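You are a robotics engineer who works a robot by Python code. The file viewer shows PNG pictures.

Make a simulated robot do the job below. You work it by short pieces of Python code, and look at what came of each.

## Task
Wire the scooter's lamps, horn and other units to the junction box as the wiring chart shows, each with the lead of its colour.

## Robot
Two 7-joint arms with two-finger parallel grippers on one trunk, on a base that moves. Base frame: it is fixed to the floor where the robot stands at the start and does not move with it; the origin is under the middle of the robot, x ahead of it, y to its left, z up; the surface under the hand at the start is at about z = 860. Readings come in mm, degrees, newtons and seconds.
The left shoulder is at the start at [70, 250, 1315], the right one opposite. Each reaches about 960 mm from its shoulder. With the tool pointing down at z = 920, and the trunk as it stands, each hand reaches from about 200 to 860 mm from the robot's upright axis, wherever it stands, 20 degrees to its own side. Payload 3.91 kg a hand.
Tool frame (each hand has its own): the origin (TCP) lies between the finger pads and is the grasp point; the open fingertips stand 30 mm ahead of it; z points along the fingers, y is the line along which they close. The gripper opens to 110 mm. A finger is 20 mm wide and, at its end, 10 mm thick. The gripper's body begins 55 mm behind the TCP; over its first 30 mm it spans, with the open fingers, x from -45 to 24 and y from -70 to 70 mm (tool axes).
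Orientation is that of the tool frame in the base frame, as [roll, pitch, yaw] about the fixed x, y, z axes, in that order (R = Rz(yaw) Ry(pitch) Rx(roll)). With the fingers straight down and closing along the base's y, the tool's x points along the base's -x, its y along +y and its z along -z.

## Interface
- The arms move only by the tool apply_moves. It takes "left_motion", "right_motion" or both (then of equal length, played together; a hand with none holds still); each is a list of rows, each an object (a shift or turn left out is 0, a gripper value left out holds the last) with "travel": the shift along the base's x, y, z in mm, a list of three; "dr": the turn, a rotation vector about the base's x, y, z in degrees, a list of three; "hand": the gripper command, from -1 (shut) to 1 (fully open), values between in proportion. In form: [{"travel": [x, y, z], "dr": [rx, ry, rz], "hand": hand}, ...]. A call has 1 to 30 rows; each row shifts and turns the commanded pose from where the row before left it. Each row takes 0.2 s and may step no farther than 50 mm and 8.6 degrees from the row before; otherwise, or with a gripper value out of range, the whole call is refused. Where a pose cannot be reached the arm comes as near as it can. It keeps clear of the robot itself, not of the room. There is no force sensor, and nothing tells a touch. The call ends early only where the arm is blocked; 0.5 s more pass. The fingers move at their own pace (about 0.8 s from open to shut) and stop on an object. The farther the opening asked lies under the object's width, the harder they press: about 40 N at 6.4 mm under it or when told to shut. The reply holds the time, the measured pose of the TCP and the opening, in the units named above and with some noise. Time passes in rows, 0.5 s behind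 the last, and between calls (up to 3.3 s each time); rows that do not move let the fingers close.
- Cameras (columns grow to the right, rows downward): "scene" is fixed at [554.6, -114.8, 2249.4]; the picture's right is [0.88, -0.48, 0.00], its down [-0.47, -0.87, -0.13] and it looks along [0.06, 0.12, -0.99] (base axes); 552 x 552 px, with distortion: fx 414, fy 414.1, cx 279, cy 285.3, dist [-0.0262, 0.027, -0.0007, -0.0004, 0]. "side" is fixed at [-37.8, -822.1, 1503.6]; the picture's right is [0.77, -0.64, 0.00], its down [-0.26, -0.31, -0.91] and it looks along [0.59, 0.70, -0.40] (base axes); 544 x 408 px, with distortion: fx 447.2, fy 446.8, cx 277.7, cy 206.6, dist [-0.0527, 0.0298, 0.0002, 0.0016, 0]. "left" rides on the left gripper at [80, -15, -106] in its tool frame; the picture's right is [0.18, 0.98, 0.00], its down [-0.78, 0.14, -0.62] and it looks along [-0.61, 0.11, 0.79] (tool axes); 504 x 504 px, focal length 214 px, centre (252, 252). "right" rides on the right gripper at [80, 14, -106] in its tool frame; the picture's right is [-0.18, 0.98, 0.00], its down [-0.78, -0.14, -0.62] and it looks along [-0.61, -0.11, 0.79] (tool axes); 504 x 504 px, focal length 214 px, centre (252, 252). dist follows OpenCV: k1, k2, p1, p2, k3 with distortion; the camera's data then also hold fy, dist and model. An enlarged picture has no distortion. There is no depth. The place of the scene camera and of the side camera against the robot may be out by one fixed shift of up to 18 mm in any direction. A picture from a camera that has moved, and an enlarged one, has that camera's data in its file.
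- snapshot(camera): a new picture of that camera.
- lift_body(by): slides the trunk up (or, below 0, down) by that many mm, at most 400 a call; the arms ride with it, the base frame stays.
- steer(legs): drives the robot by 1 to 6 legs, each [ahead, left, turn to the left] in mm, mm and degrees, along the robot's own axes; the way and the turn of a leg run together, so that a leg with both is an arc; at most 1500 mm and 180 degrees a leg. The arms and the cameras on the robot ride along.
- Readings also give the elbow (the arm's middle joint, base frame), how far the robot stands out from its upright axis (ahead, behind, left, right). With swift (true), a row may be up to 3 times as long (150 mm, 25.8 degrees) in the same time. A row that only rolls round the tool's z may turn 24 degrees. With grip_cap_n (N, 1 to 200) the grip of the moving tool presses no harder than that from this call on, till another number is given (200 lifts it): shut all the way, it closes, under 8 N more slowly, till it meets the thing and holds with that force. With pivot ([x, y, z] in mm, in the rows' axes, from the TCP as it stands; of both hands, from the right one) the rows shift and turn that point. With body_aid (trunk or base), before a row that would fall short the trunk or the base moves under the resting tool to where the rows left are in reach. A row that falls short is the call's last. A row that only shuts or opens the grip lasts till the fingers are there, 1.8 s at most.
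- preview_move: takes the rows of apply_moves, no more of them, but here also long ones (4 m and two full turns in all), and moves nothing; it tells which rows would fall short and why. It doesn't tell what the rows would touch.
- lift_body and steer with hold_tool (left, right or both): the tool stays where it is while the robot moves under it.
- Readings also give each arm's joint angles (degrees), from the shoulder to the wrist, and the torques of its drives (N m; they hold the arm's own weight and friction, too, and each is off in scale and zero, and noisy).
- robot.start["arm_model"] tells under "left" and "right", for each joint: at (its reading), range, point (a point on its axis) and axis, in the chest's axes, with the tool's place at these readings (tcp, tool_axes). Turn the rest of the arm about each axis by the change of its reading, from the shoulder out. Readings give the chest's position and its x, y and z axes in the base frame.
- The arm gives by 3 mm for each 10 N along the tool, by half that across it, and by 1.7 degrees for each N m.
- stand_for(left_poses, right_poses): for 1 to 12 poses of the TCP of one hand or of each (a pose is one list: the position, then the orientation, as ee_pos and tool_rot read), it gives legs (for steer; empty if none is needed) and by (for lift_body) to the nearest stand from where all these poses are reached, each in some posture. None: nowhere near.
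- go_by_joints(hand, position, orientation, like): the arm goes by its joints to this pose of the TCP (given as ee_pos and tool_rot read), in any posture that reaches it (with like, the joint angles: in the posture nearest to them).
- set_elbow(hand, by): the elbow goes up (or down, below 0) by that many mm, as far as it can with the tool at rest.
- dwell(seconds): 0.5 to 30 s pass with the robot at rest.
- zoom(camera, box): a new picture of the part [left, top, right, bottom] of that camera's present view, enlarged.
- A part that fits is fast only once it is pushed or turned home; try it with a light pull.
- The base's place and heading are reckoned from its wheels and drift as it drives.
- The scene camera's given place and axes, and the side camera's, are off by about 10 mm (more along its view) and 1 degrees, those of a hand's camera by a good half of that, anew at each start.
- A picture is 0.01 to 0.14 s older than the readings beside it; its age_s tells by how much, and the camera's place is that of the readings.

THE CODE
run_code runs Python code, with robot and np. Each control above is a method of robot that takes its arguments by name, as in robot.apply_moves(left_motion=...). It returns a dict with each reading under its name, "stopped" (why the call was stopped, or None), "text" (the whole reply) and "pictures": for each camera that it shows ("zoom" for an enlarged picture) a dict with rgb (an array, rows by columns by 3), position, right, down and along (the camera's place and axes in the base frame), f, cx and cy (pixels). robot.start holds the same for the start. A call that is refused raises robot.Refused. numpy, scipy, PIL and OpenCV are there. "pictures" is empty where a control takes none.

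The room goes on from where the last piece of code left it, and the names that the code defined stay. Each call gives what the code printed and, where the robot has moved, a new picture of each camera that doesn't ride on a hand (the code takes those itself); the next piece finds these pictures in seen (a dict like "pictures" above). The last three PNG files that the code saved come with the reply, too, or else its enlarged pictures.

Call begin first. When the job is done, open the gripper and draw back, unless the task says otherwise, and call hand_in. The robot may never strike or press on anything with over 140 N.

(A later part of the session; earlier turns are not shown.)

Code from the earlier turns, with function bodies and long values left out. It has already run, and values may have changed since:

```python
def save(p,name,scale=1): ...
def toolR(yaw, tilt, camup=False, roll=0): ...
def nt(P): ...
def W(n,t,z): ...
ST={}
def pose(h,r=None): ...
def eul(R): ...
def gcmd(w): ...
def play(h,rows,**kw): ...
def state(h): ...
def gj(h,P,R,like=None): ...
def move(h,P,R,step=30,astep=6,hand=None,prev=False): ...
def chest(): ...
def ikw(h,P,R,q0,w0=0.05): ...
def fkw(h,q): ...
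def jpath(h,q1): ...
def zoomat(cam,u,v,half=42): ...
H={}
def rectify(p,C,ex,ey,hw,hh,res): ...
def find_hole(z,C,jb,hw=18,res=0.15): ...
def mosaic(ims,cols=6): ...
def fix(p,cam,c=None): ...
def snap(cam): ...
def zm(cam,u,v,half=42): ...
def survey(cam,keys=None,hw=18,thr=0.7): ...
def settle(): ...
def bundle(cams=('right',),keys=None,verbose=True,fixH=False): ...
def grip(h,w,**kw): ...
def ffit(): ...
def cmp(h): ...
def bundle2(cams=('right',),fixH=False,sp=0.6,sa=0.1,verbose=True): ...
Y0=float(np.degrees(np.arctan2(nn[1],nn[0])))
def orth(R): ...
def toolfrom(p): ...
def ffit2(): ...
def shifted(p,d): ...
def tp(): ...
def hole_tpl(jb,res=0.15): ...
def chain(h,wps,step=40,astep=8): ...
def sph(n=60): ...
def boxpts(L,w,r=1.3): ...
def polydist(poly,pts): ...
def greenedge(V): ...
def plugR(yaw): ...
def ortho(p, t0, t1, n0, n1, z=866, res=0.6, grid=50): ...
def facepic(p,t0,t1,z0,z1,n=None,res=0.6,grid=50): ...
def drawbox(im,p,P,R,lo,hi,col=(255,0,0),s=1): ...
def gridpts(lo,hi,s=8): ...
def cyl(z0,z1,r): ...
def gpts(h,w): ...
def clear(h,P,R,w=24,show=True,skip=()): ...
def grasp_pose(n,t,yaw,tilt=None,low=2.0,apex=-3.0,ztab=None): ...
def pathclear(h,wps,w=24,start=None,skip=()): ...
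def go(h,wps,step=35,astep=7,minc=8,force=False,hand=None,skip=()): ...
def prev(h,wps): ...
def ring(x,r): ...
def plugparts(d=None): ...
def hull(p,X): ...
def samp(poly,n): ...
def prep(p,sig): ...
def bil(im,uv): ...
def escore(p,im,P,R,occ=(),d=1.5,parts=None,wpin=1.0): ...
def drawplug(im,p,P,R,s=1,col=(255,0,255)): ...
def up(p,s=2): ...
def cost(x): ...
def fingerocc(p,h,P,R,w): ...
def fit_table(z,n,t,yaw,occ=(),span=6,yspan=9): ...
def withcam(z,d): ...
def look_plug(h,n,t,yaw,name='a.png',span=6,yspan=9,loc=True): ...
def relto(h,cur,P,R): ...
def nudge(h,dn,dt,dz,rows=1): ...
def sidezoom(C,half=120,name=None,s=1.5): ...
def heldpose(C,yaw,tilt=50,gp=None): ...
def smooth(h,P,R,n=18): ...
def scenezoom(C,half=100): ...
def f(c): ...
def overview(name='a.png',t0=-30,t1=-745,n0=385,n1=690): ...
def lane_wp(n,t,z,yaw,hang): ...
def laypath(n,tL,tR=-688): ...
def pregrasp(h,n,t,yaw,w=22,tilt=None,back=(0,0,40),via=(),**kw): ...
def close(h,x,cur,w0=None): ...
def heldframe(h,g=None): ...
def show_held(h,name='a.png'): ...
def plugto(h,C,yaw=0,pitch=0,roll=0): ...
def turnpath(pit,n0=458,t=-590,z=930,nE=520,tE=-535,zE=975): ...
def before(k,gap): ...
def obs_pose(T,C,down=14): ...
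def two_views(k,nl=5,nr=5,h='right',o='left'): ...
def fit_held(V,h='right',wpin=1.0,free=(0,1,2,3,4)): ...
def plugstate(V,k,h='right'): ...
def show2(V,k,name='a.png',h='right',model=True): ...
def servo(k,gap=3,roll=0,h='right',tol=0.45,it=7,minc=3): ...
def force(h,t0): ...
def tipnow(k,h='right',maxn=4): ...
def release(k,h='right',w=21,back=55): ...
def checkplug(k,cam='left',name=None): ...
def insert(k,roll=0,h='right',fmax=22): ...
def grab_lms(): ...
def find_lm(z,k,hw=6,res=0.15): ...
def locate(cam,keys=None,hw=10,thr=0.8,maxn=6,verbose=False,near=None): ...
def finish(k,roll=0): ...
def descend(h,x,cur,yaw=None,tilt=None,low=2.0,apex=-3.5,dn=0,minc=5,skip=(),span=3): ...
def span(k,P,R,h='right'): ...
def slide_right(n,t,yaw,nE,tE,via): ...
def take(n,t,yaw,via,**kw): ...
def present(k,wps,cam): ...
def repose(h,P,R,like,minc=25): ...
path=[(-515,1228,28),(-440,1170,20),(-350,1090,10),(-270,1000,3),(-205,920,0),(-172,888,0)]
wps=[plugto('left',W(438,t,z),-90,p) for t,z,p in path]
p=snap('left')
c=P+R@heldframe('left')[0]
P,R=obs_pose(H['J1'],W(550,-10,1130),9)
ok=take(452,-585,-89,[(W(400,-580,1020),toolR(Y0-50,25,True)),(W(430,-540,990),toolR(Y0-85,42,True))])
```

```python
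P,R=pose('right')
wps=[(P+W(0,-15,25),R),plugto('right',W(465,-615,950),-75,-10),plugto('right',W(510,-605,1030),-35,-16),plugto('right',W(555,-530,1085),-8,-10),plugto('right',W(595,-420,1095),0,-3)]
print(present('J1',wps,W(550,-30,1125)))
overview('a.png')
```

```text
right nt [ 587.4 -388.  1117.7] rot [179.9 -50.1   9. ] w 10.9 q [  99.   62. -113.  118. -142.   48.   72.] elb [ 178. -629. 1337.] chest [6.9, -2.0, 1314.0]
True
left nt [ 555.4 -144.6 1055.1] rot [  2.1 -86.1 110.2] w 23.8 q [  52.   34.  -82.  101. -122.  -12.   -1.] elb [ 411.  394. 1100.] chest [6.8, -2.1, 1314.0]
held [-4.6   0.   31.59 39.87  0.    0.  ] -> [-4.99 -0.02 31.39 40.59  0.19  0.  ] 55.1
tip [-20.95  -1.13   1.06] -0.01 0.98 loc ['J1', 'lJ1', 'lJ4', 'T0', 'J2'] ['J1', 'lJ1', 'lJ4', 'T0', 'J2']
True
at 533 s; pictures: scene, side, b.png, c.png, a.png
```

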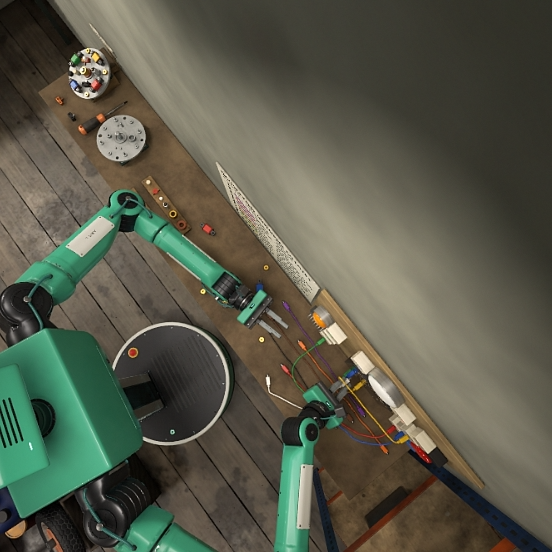

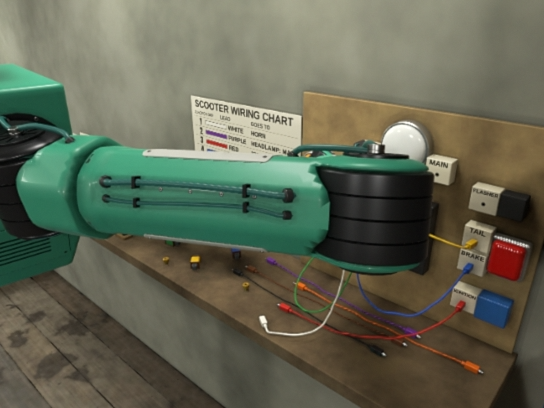

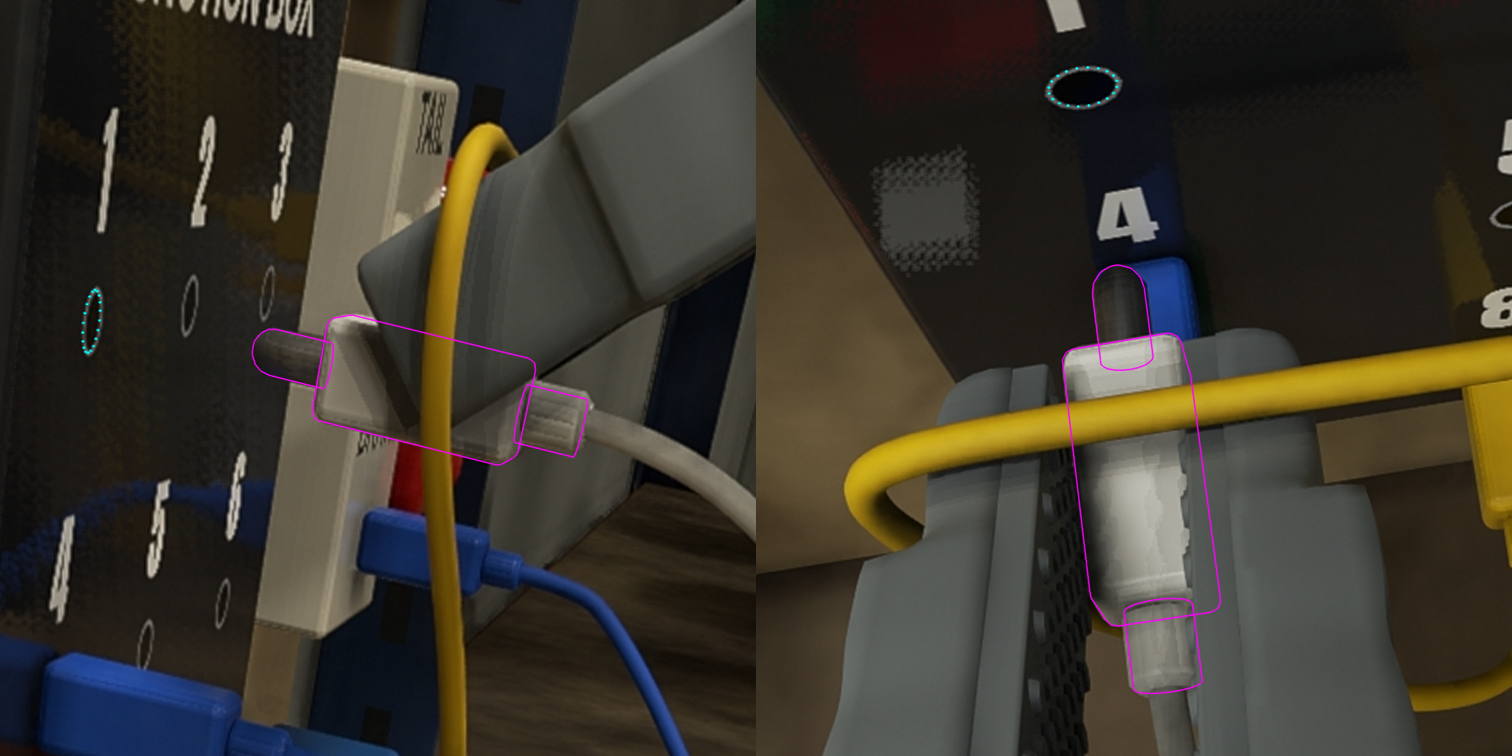

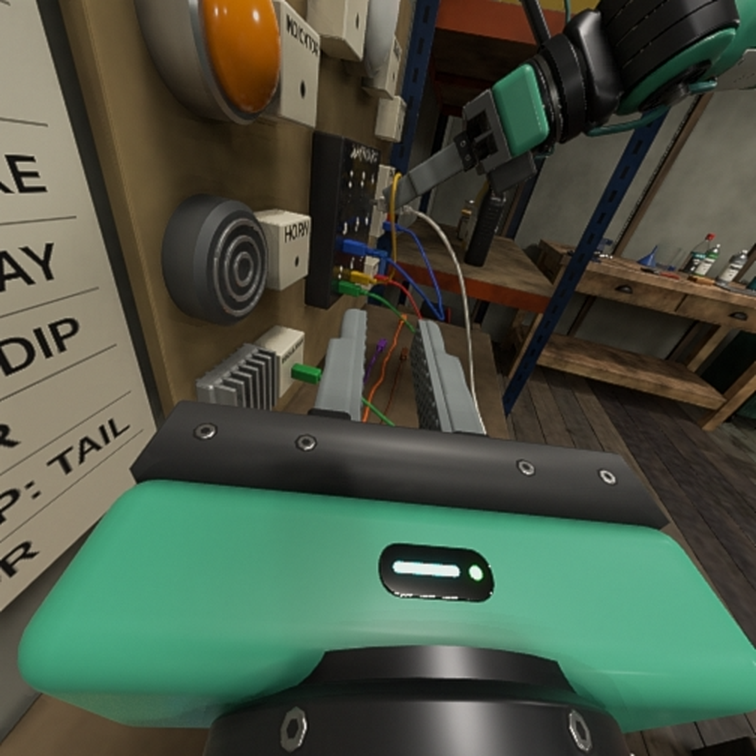

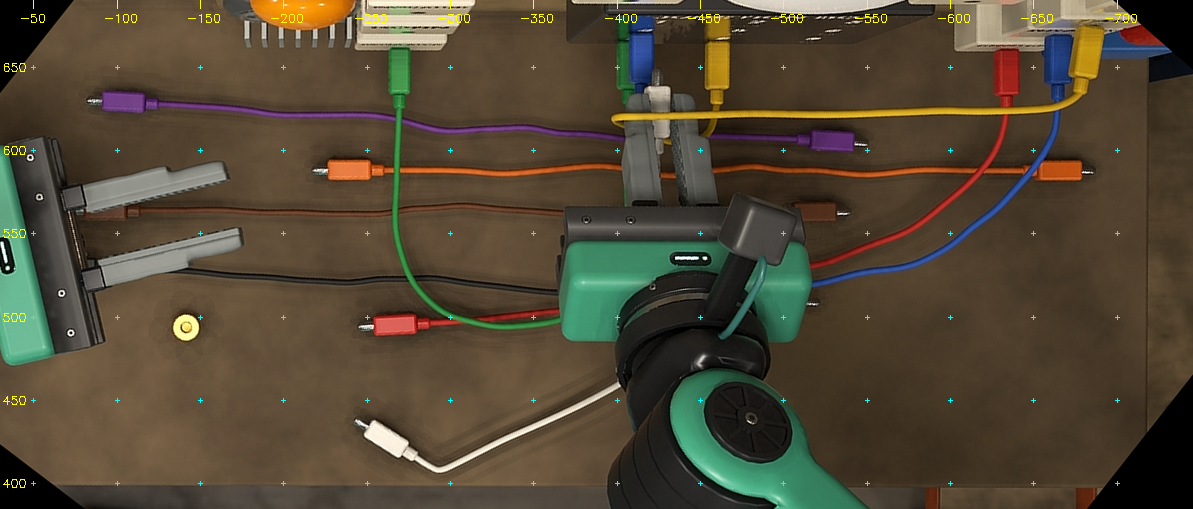

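```python
P,R=pose('right')
print(go('right',[(P+W(-6,-35,-3),R),(P+W(-12,-75,-8),R)],step=15))
state('right'); overview('a.png'); save(snap('left'),'b.png',1.5); save(snap('right'),'c.png',1.5)
```

```text
True
right nt [ 575.7 -463.6 1108.9] rot [-179.9  -50.1    9. ] w 10.9 q [ 100.   70. -115.  114. -138.   38.   61.] elb [ 120. -647. 1335.] chest [4.9, -0.7, 1313.8]
at 535 s; pictures: scene, side, a.png, b.png, c.png
```

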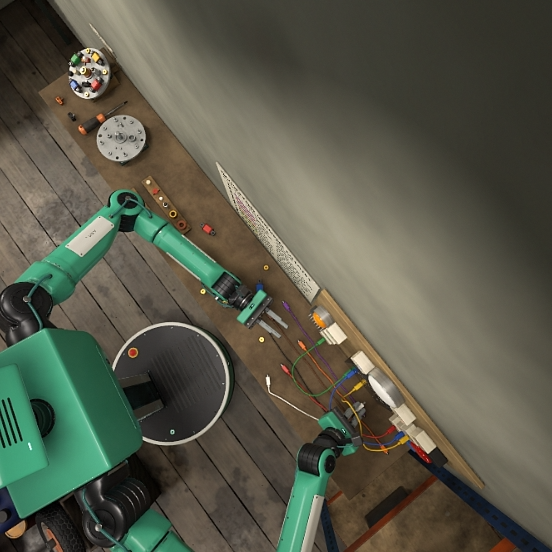

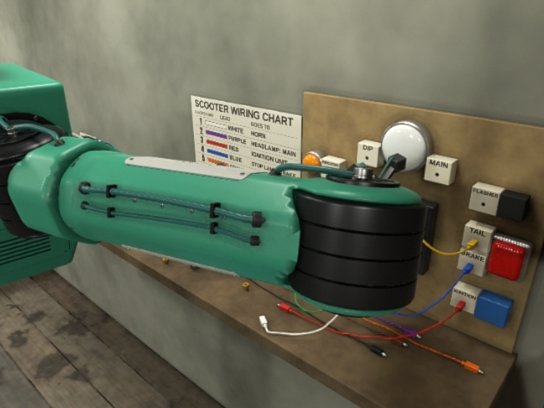

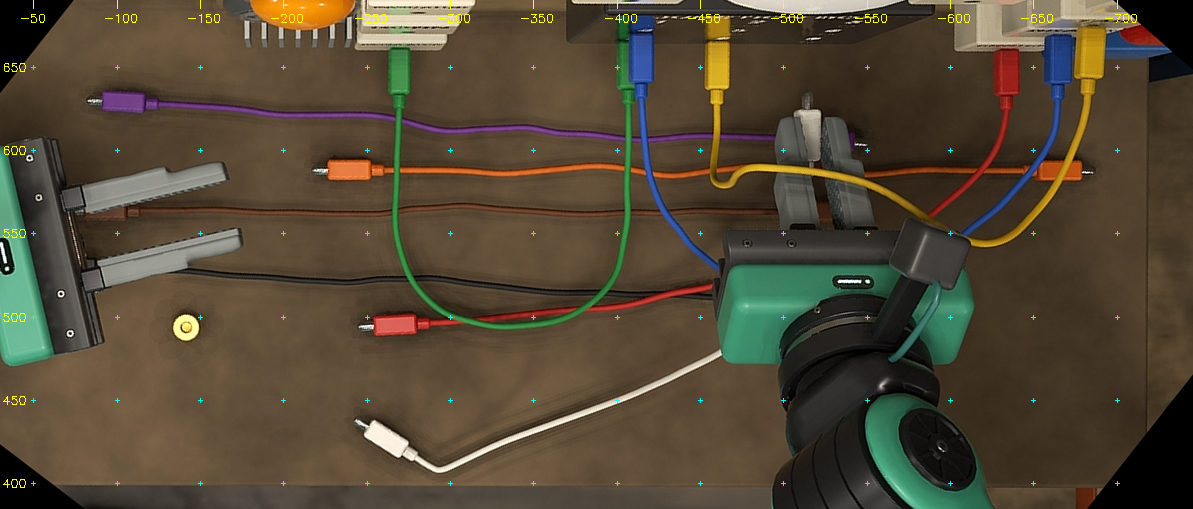

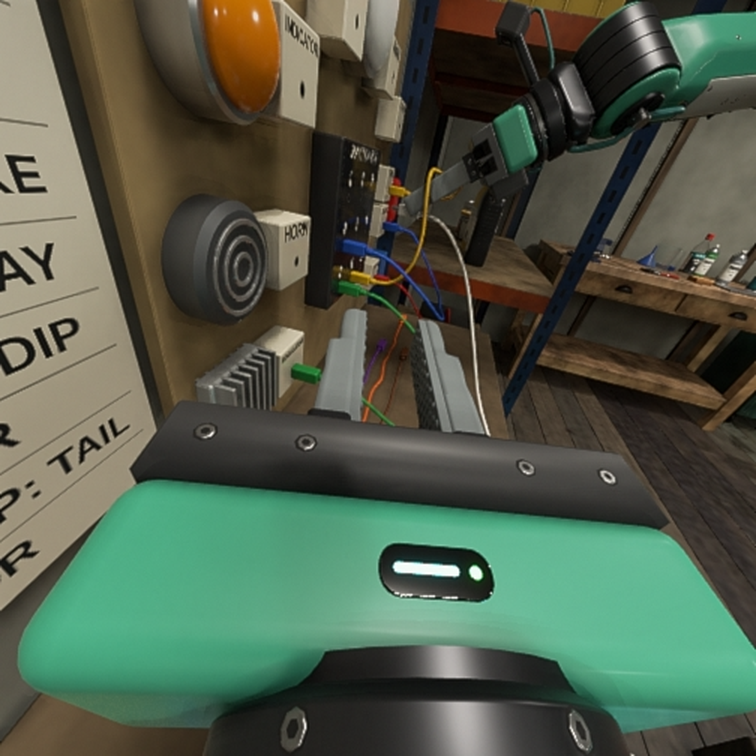

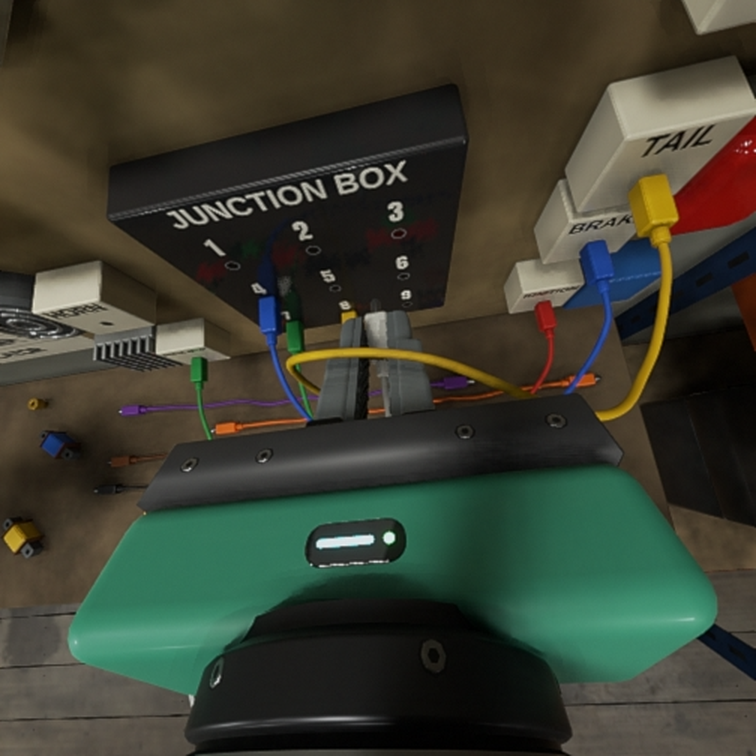

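```python
print(go('right',[plugto('right',W(560,-520,1060),0,-18),plugto('right',W(520,-545,1030),0,-42)],step=15))
robot.dwell(seconds=1); save(snap('left'),'b.png',1.5); save(snap('right'),'c.png',1.5); overview('a.png')
```

```text
err [ 1.6  0.2 -4.4]
True
at 539 s; pictures: scene, side, b.png, c.png, a.png
```

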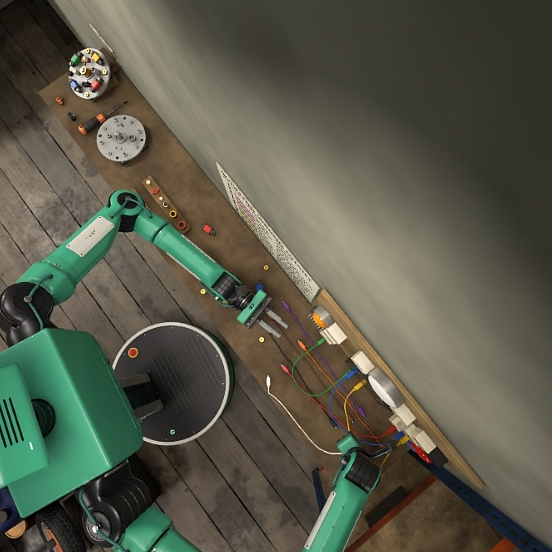

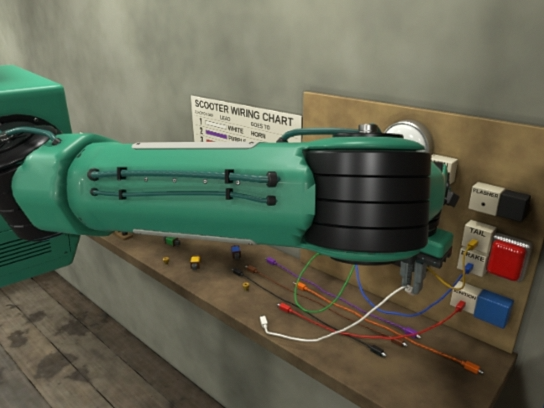

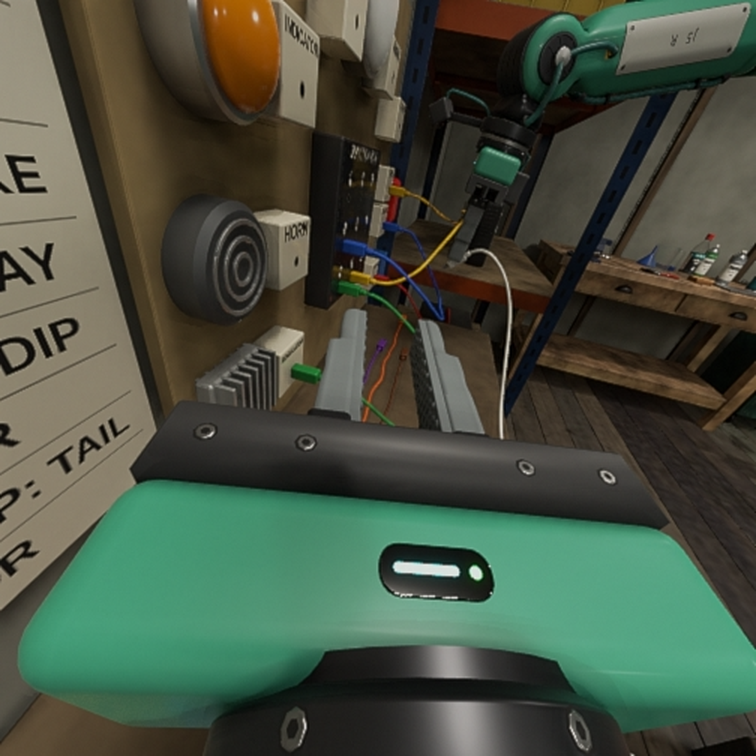

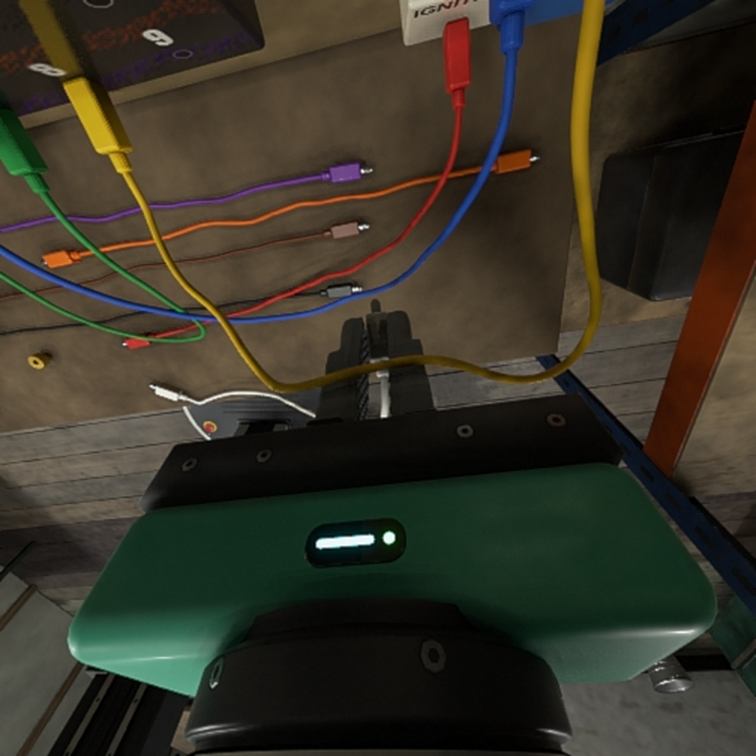

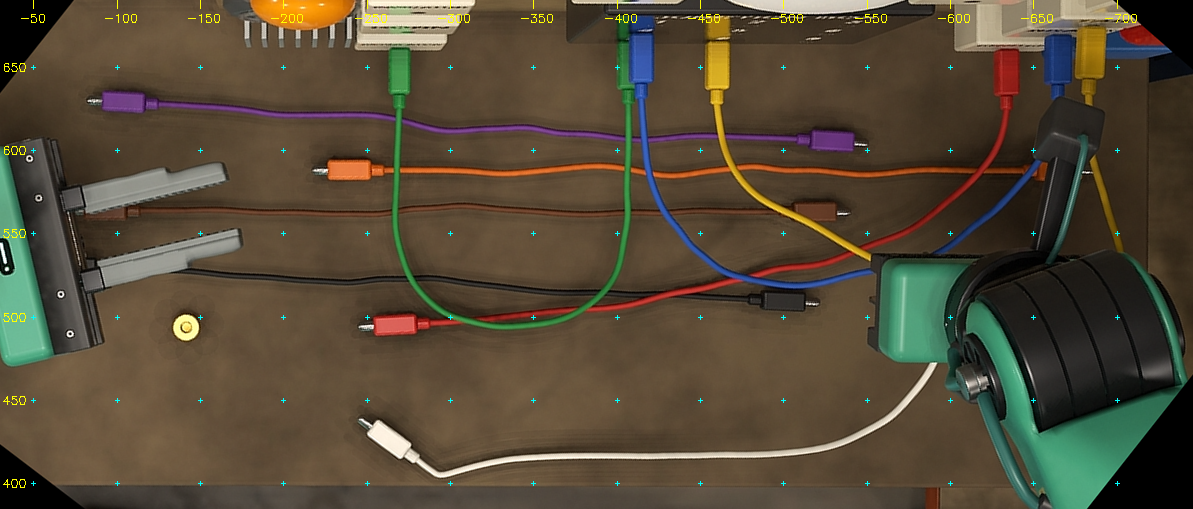

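```python
print(go('right',[plugto('right',W(490,-545,1035),0,-48),plugto('right',W(485,-545,1075),0,-50)],step=15))
robot.dwell(seconds=1); save(snap('left'),'b.png',1.5); save(snap('right'),'c.png',1.5); overview('a.png')
```

```text
True
at 542 s; pictures: scene, side, b.png, c.png, a.png
```

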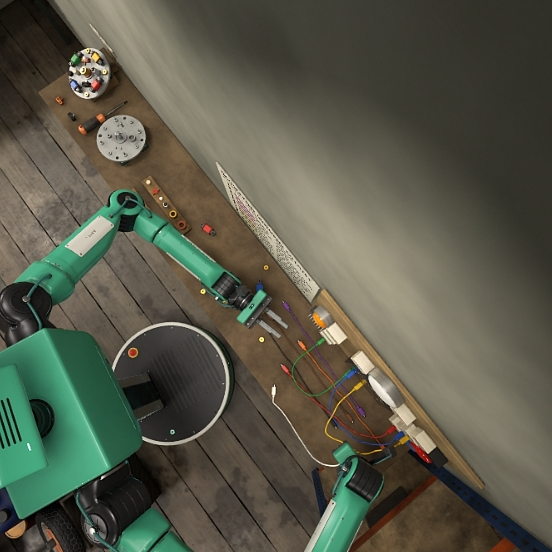

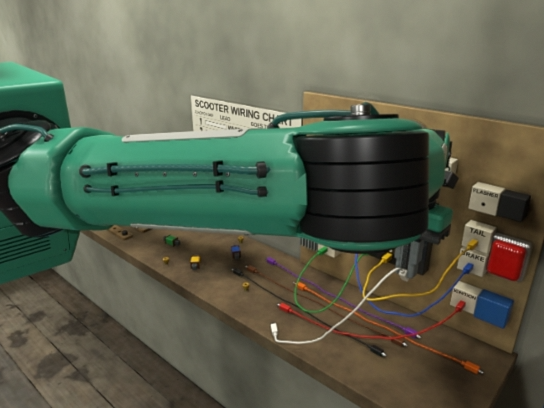

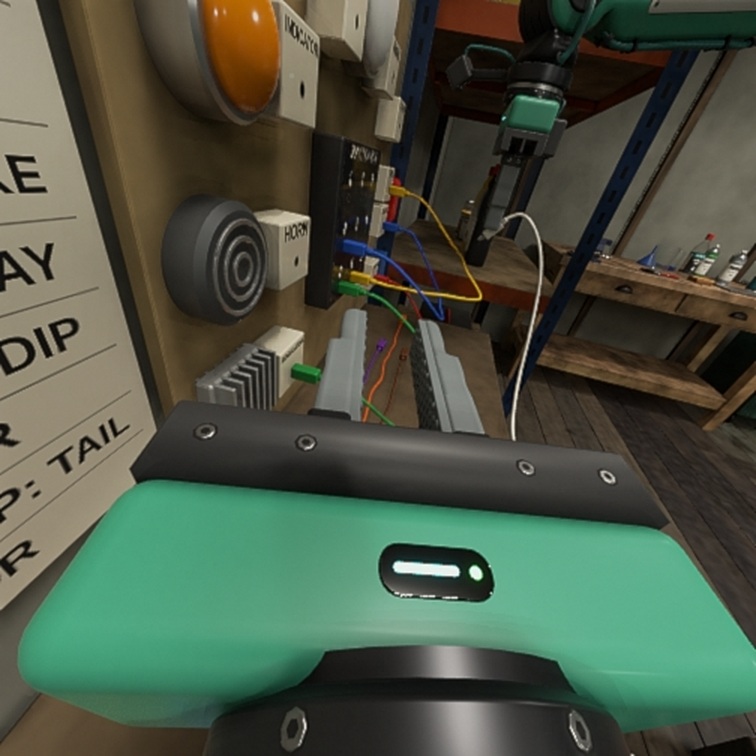

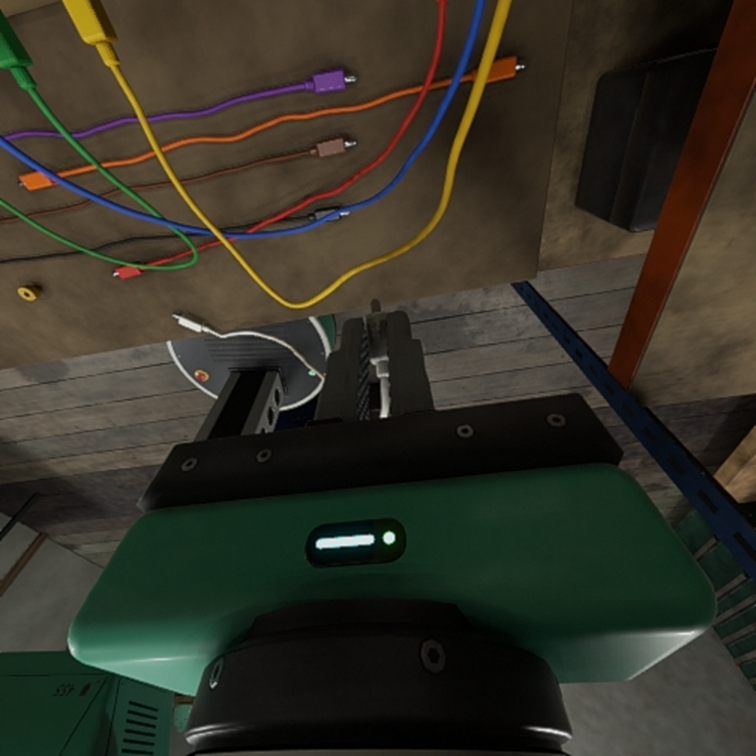

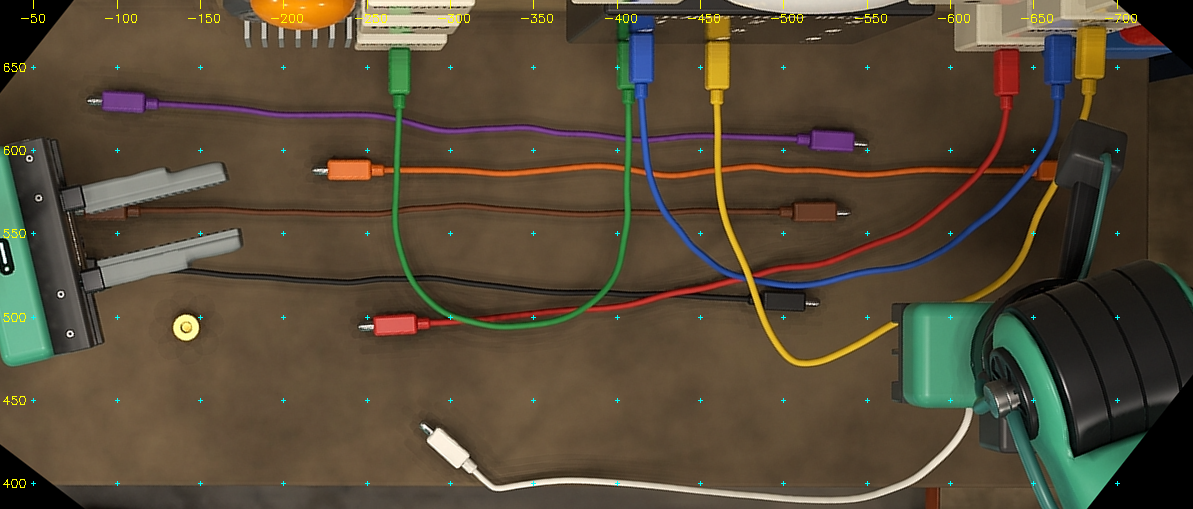

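```python
wps=[plugto('right',W(520,-540,1105),0,-28),plugto('right',W(565,-510,1135),0,-10),plugto('right',W(598,-440,1150),0,0),plugto('right',W(605,-395,1120),0,0)]
print(present('J1',wps,W(550,-30,1125)))
overview('a.png')
```

```text
right nt [ 588.5 -388.  1117.8] rot [-179.9  -49.3    8.7] w 10.9 q [ 102.   61. -116.  117. -141.   46.   73.] elb [ 181. -627. 1349.] chest [5.8, -1.4, 1314.8]
True
left nt [ 557.4 -146.  1054. ] rot [ -1.5 -85.5 113.1] w 23.8 q [  53.   33.  -84.  100. -123.  -13.    0.] elb [ 417.  394. 1110.] chest [5.8, -1.5, 1314.8]
held [-4.99 -0.02 31.39 40.59  0.19  0.  ] -> [-4.98 -0.04 31.35 40.62  0.28  0.  ] 55.1
tip [-19.13  -1.19   1.  ] -0.07 -0.03 loc ['J1', 'lJ1', 'lJ4', 'T0', 'J2'] ['J1', 'lJ1', 'lJ4', 'T0', 'J2']
True
at 546 s; pictures: scene, side, b.png, c.png, a.png
```

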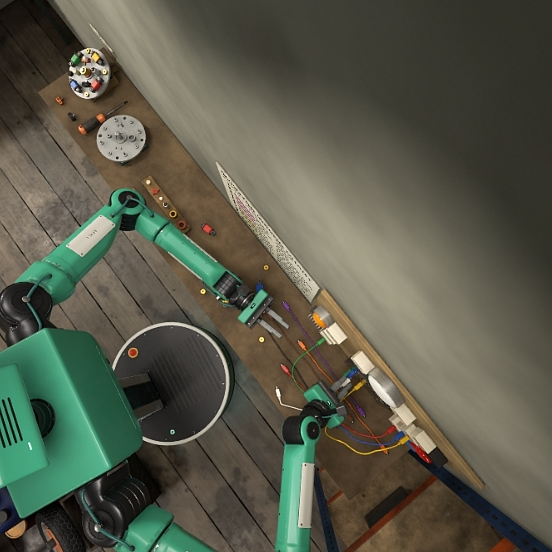

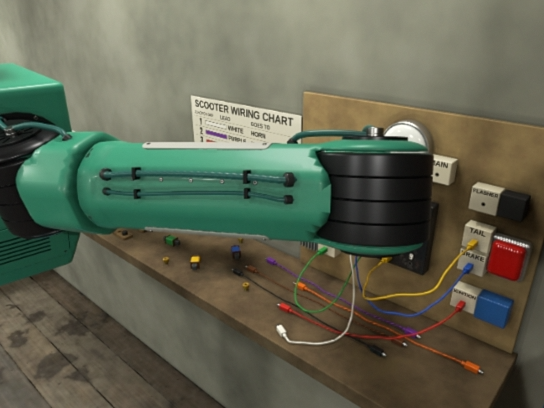

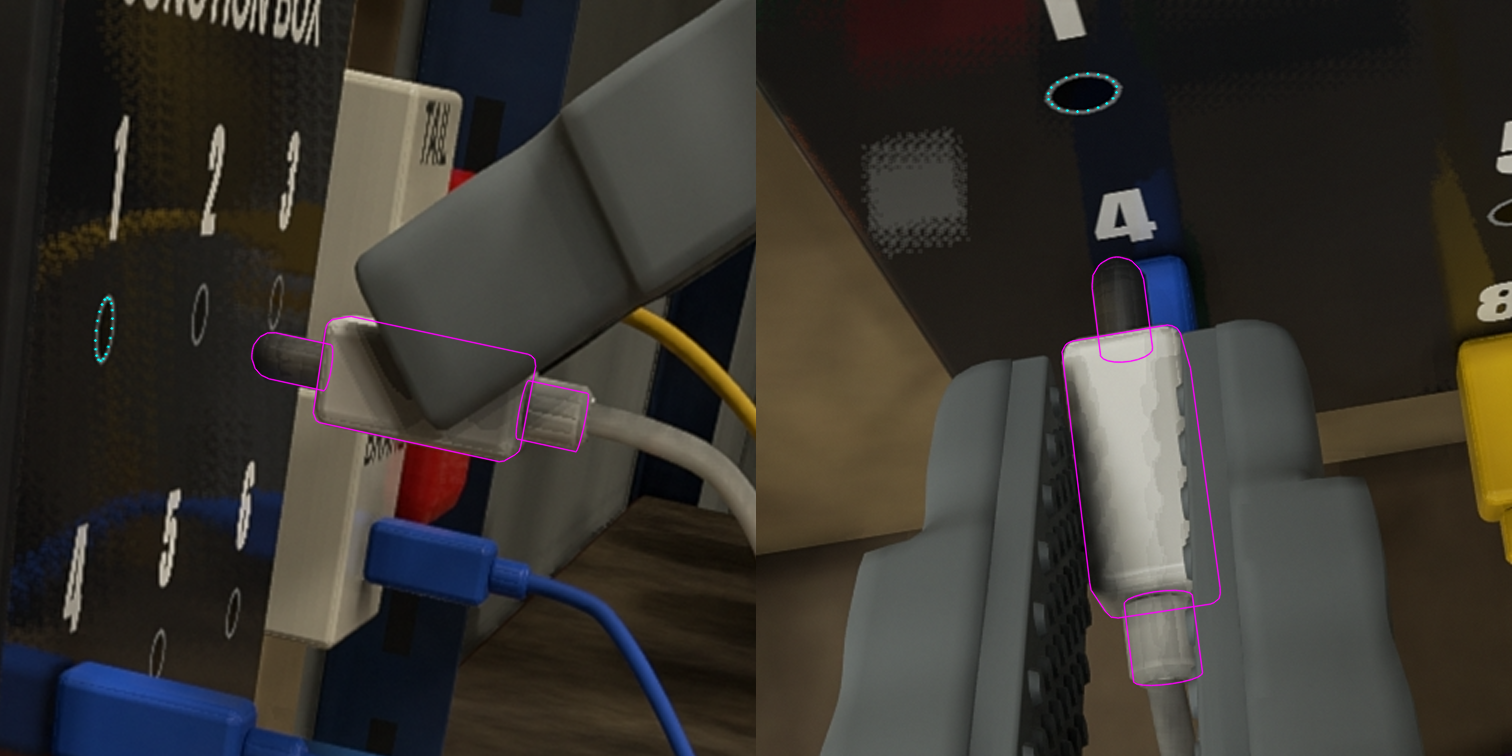

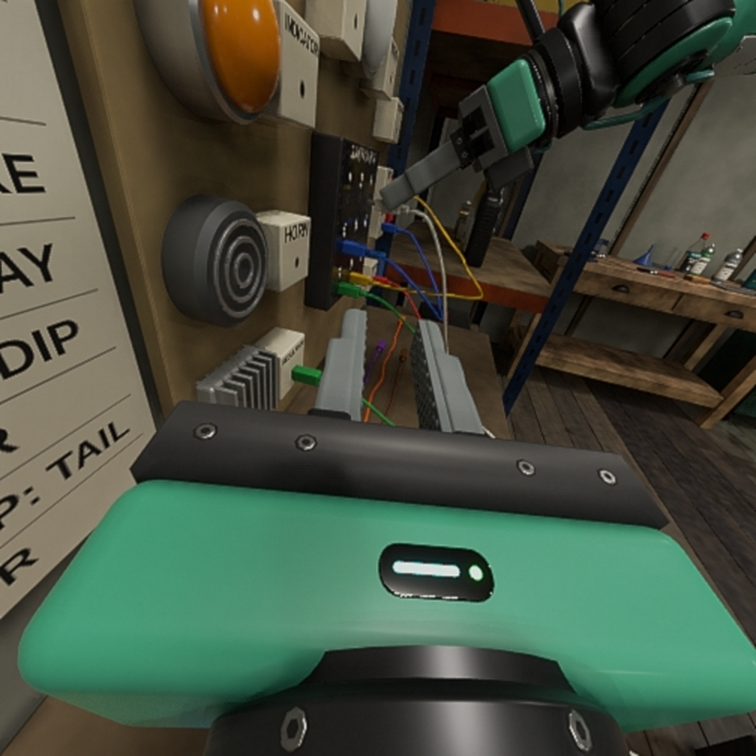

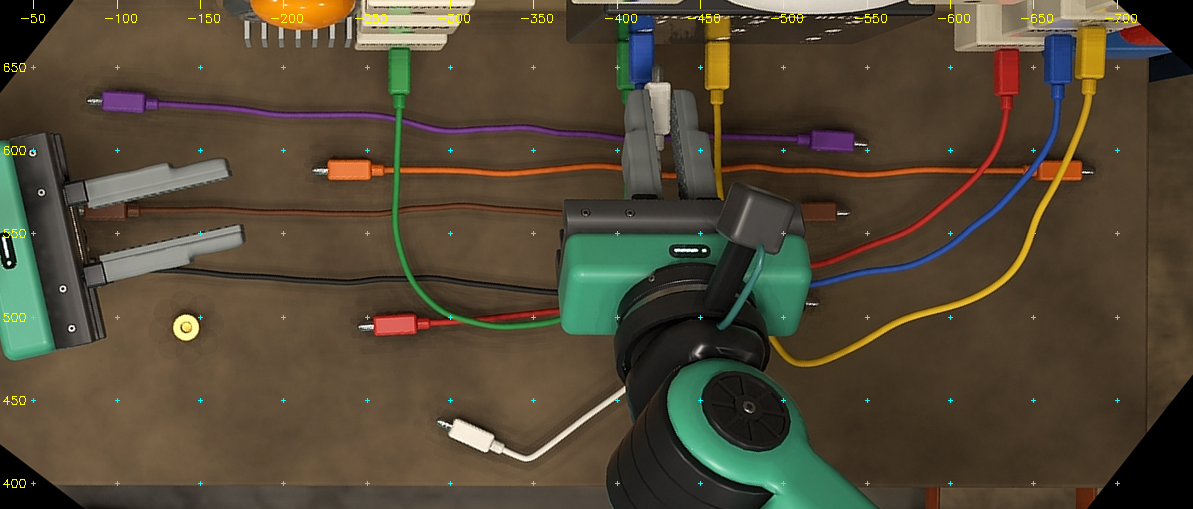

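```python
finish('J1'); overview('c.png')
```

```text
servo [-19.12  -1.14   0.87] -0.12 -0.05 ['J1', 'lJ1', 'lJ4', 'T0']
  servo [-3.59 -0.53 -0.29] -0.14 -0.05 ['J1', 'lJ1', 'T0', 'J2']
  near [-2.58  0.22 -0.72] ['J1', 'lJ1', 'T0', 'J2']
  near [-0.49  0.04  0.08] ['J1', 'lJ1', 'T0', 'J2']
  push [1.21 0.02 0.18] -0.1 -0.3 F [ 1.4 -0.3  1.3] 4
  push [ 2.9  -0.01  0.14] 0.1 -0.3 F [ 5.5 -1.1 -0.1] 4
  push [ 4.46 -0.01  0.21] 0.1 -0.5 F [ 8.2 -2.2  1.9] 4
  push [ 5.27 -0.02  0.11] 0.2 -0.6 F [10.7 -2.2  1.3] 4
  push [ 9.26 -0.01  0.07] -0.1 -0.4 F [ 7.6 -0.4  0.1] 4
  home [ 9.56 -0.    0.06] F [13.  -0.3 -1. ]
  pull [ 9.57 -0.02  0.07] F [-4.7 -0.8  0.6] back 7.6
  rest F [-2.1 -0.2  1.9]
OK True
tip [ 9.47 -0.01  0.16] -0.07 -0.18 loc ['lJ1', 'lJ4', 'T0', 'lJ5', 'T1'] ['lJ1', 'T0', 'J2', 'lJ2', 'lJ5']
at 556 s; pictures: scene, side, a.png, b.png, c.png
```

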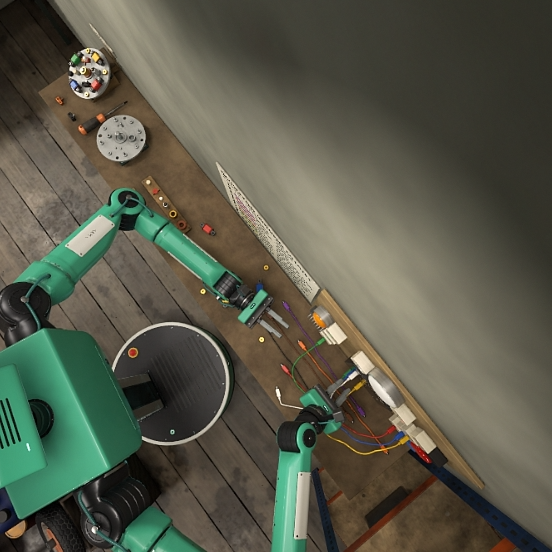

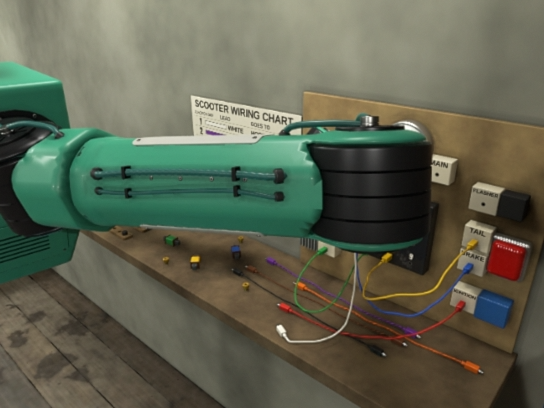

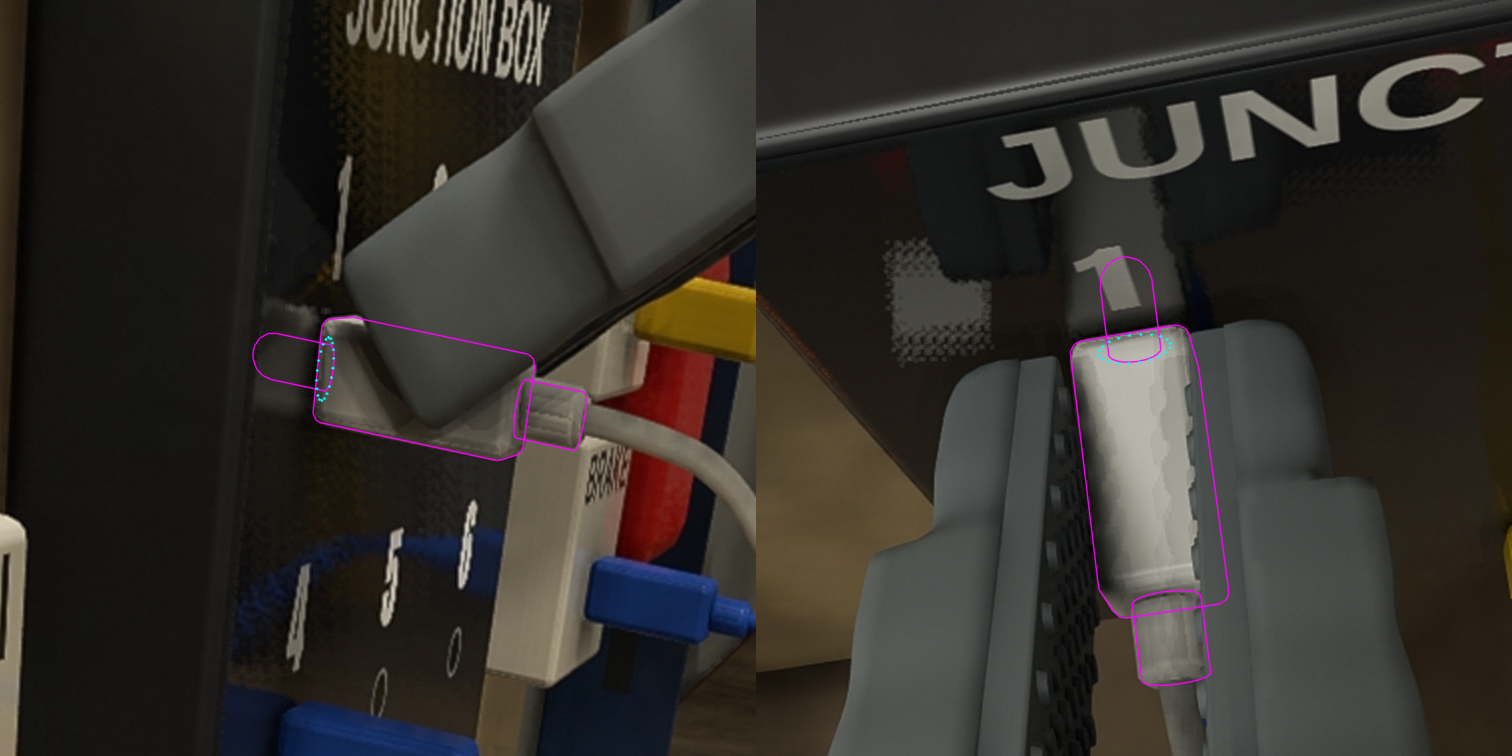

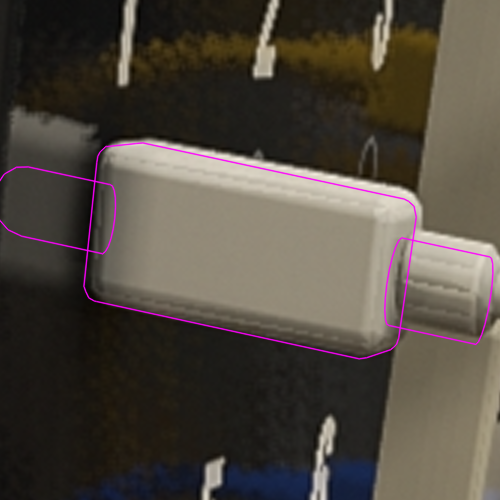

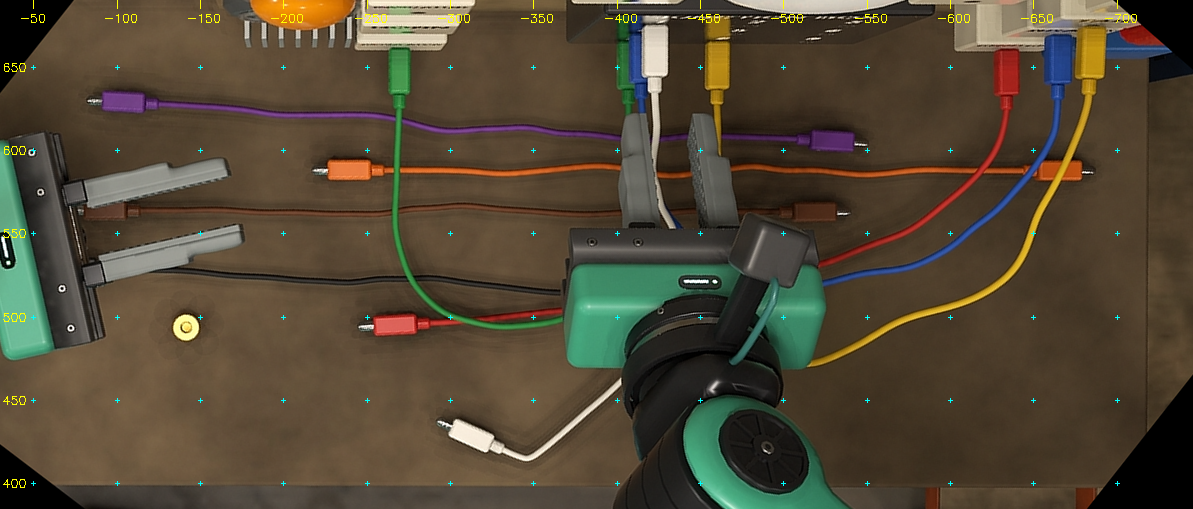

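```python
P,R=obs_pose(H['HORN'],W(555,90,1090),9); print(go('left',[(P,R)]))
via=[(W(480,-390,1130),toolR(Y0+15,48,True)),(W(415,-360,1030),toolR(Y0+55,48,True))]
r=pregrasp('right',428,-312,68,via=via,loc=False,name='b.png'); save(snap('left'),'c.png',1.5)
```

```text
True
right nt [ 415.2 -337.2  929.9] rot [-179.8  -50.5   77. ] w 21.6 q [  75.   71. -115.  111.  -43.   24.  -86.] elb [ 112. -648. 1266.] chest [5.1, -0.7, 1311.3]
plug [ 427.33 -312.6    65.75] score 45.7 tool [ 415.02 -337.57  929.14] loc [] [0. 0. 0.]
at 560 s; pictures: scene, side, b.png, c.png
```

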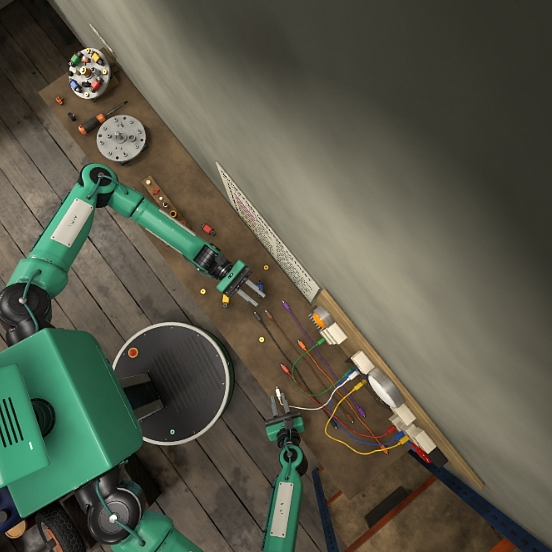

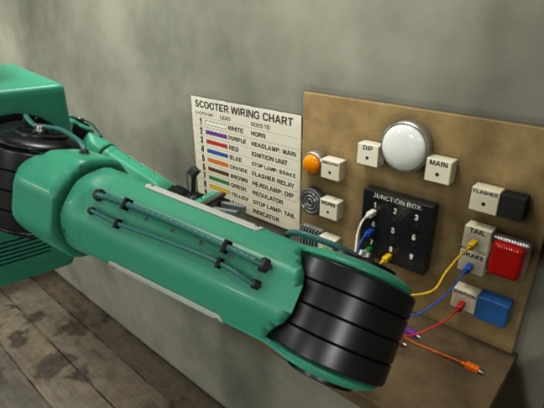

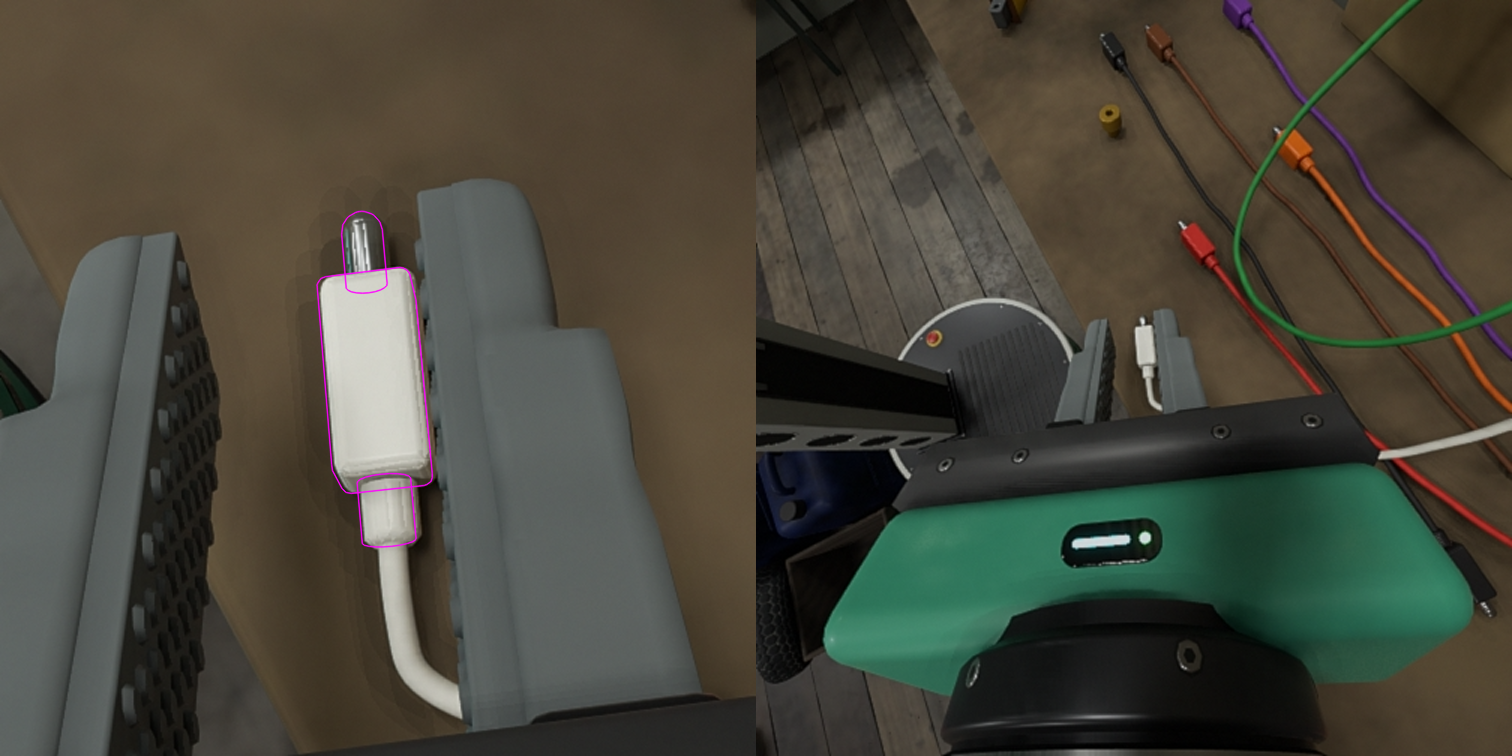

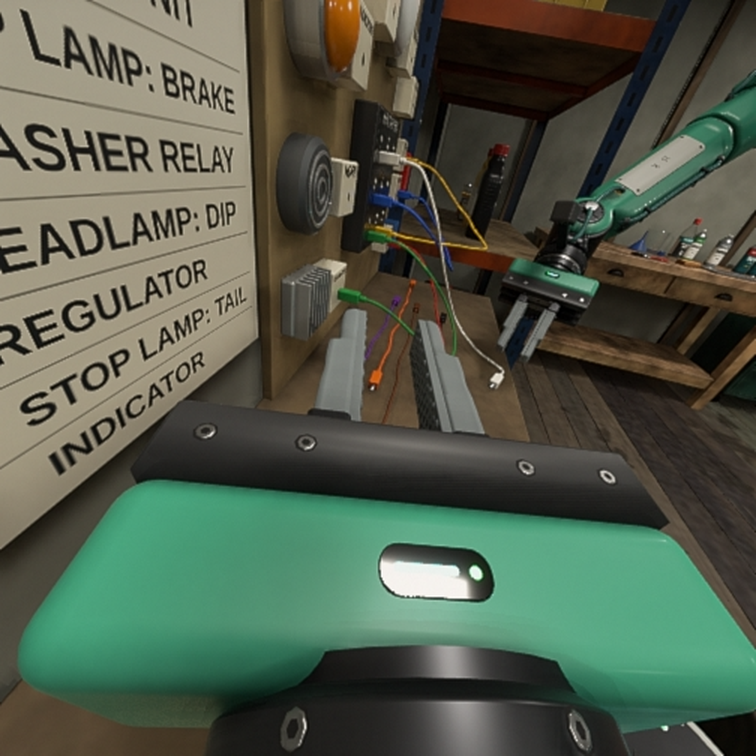

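```python
r=descend('right',*r); close('right',*r); show_held('right','a.png')
if 9.8<ST['right_gripper_width']<11.6:
    P,R=pose('right')
    wps=[(P+W(0,0,45),R),plugto('right',W(450,-295,985),50),plugto('right',W(520,-275,1050),15)]
    print([span('J1',*w) for w in wps])
    print(present('HORN',wps,W(550,75,1090)))
```

```text
plug [ 427.98 -312.41   65.03] score 57.6 tool [ 420.93 -332.8   903.86] loc [] [0. 0. 0.]
plug [ 427.81 -312.86   65.73] score 55.6 tool [ 420.07 -330.71  888.58] loc [] [0. 0. 0.]
plug [ 427.5  -313.14   65.96] score 58.6 tool [ 420.1  -331.45  891.02] loc [] [0. 0. 0.]
plug [ 426.89 -313.98   65.96] score 58.6 tool [ 419.03 -332.51  888.89] loc [] [0. 0. 0.]
grasp err [ 0.31 -0.21 -0.86]
width 11.0
held [-3.91  0.   29.77 40.44  0.    0.  ]
[310, 261, 211]
right nt [ 591.7 -267.9 1078.6] rot [-179.8  -49.8    9.4] w 11.0 q [  77.   48.  -93.  119. -152.   64.   76.] elb [ 256. -584. 1250.] chest [4.7, 0.3, 1312.9]
True
left nt [ 558.8  -39.9 1017.4] rot [  4.2 -86.7 108.5] w 23.8 q [  57.   46.  -95.  103. -128.  -25.    7.] elb [ 394.  467. 1154.] chest [4.7, -0.0, 1312.9]
held [-3.91  0.   29.77 40.44  0.    0.  ] -> [-4.49 -0.12 31.03 41.65  0.36  0.  ] 74.3
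tip [-17.    -2.66   3.13] 0.66 1.37 loc ['HORN', 'aHORN', 'bHORN', 'IND', 'bIND'] ['HORN', 'aHORN', 'bHORN', 'IND', 'lJ4']
True
at 571 s; pictures: scene, side, a.png, b.png, c.png
```

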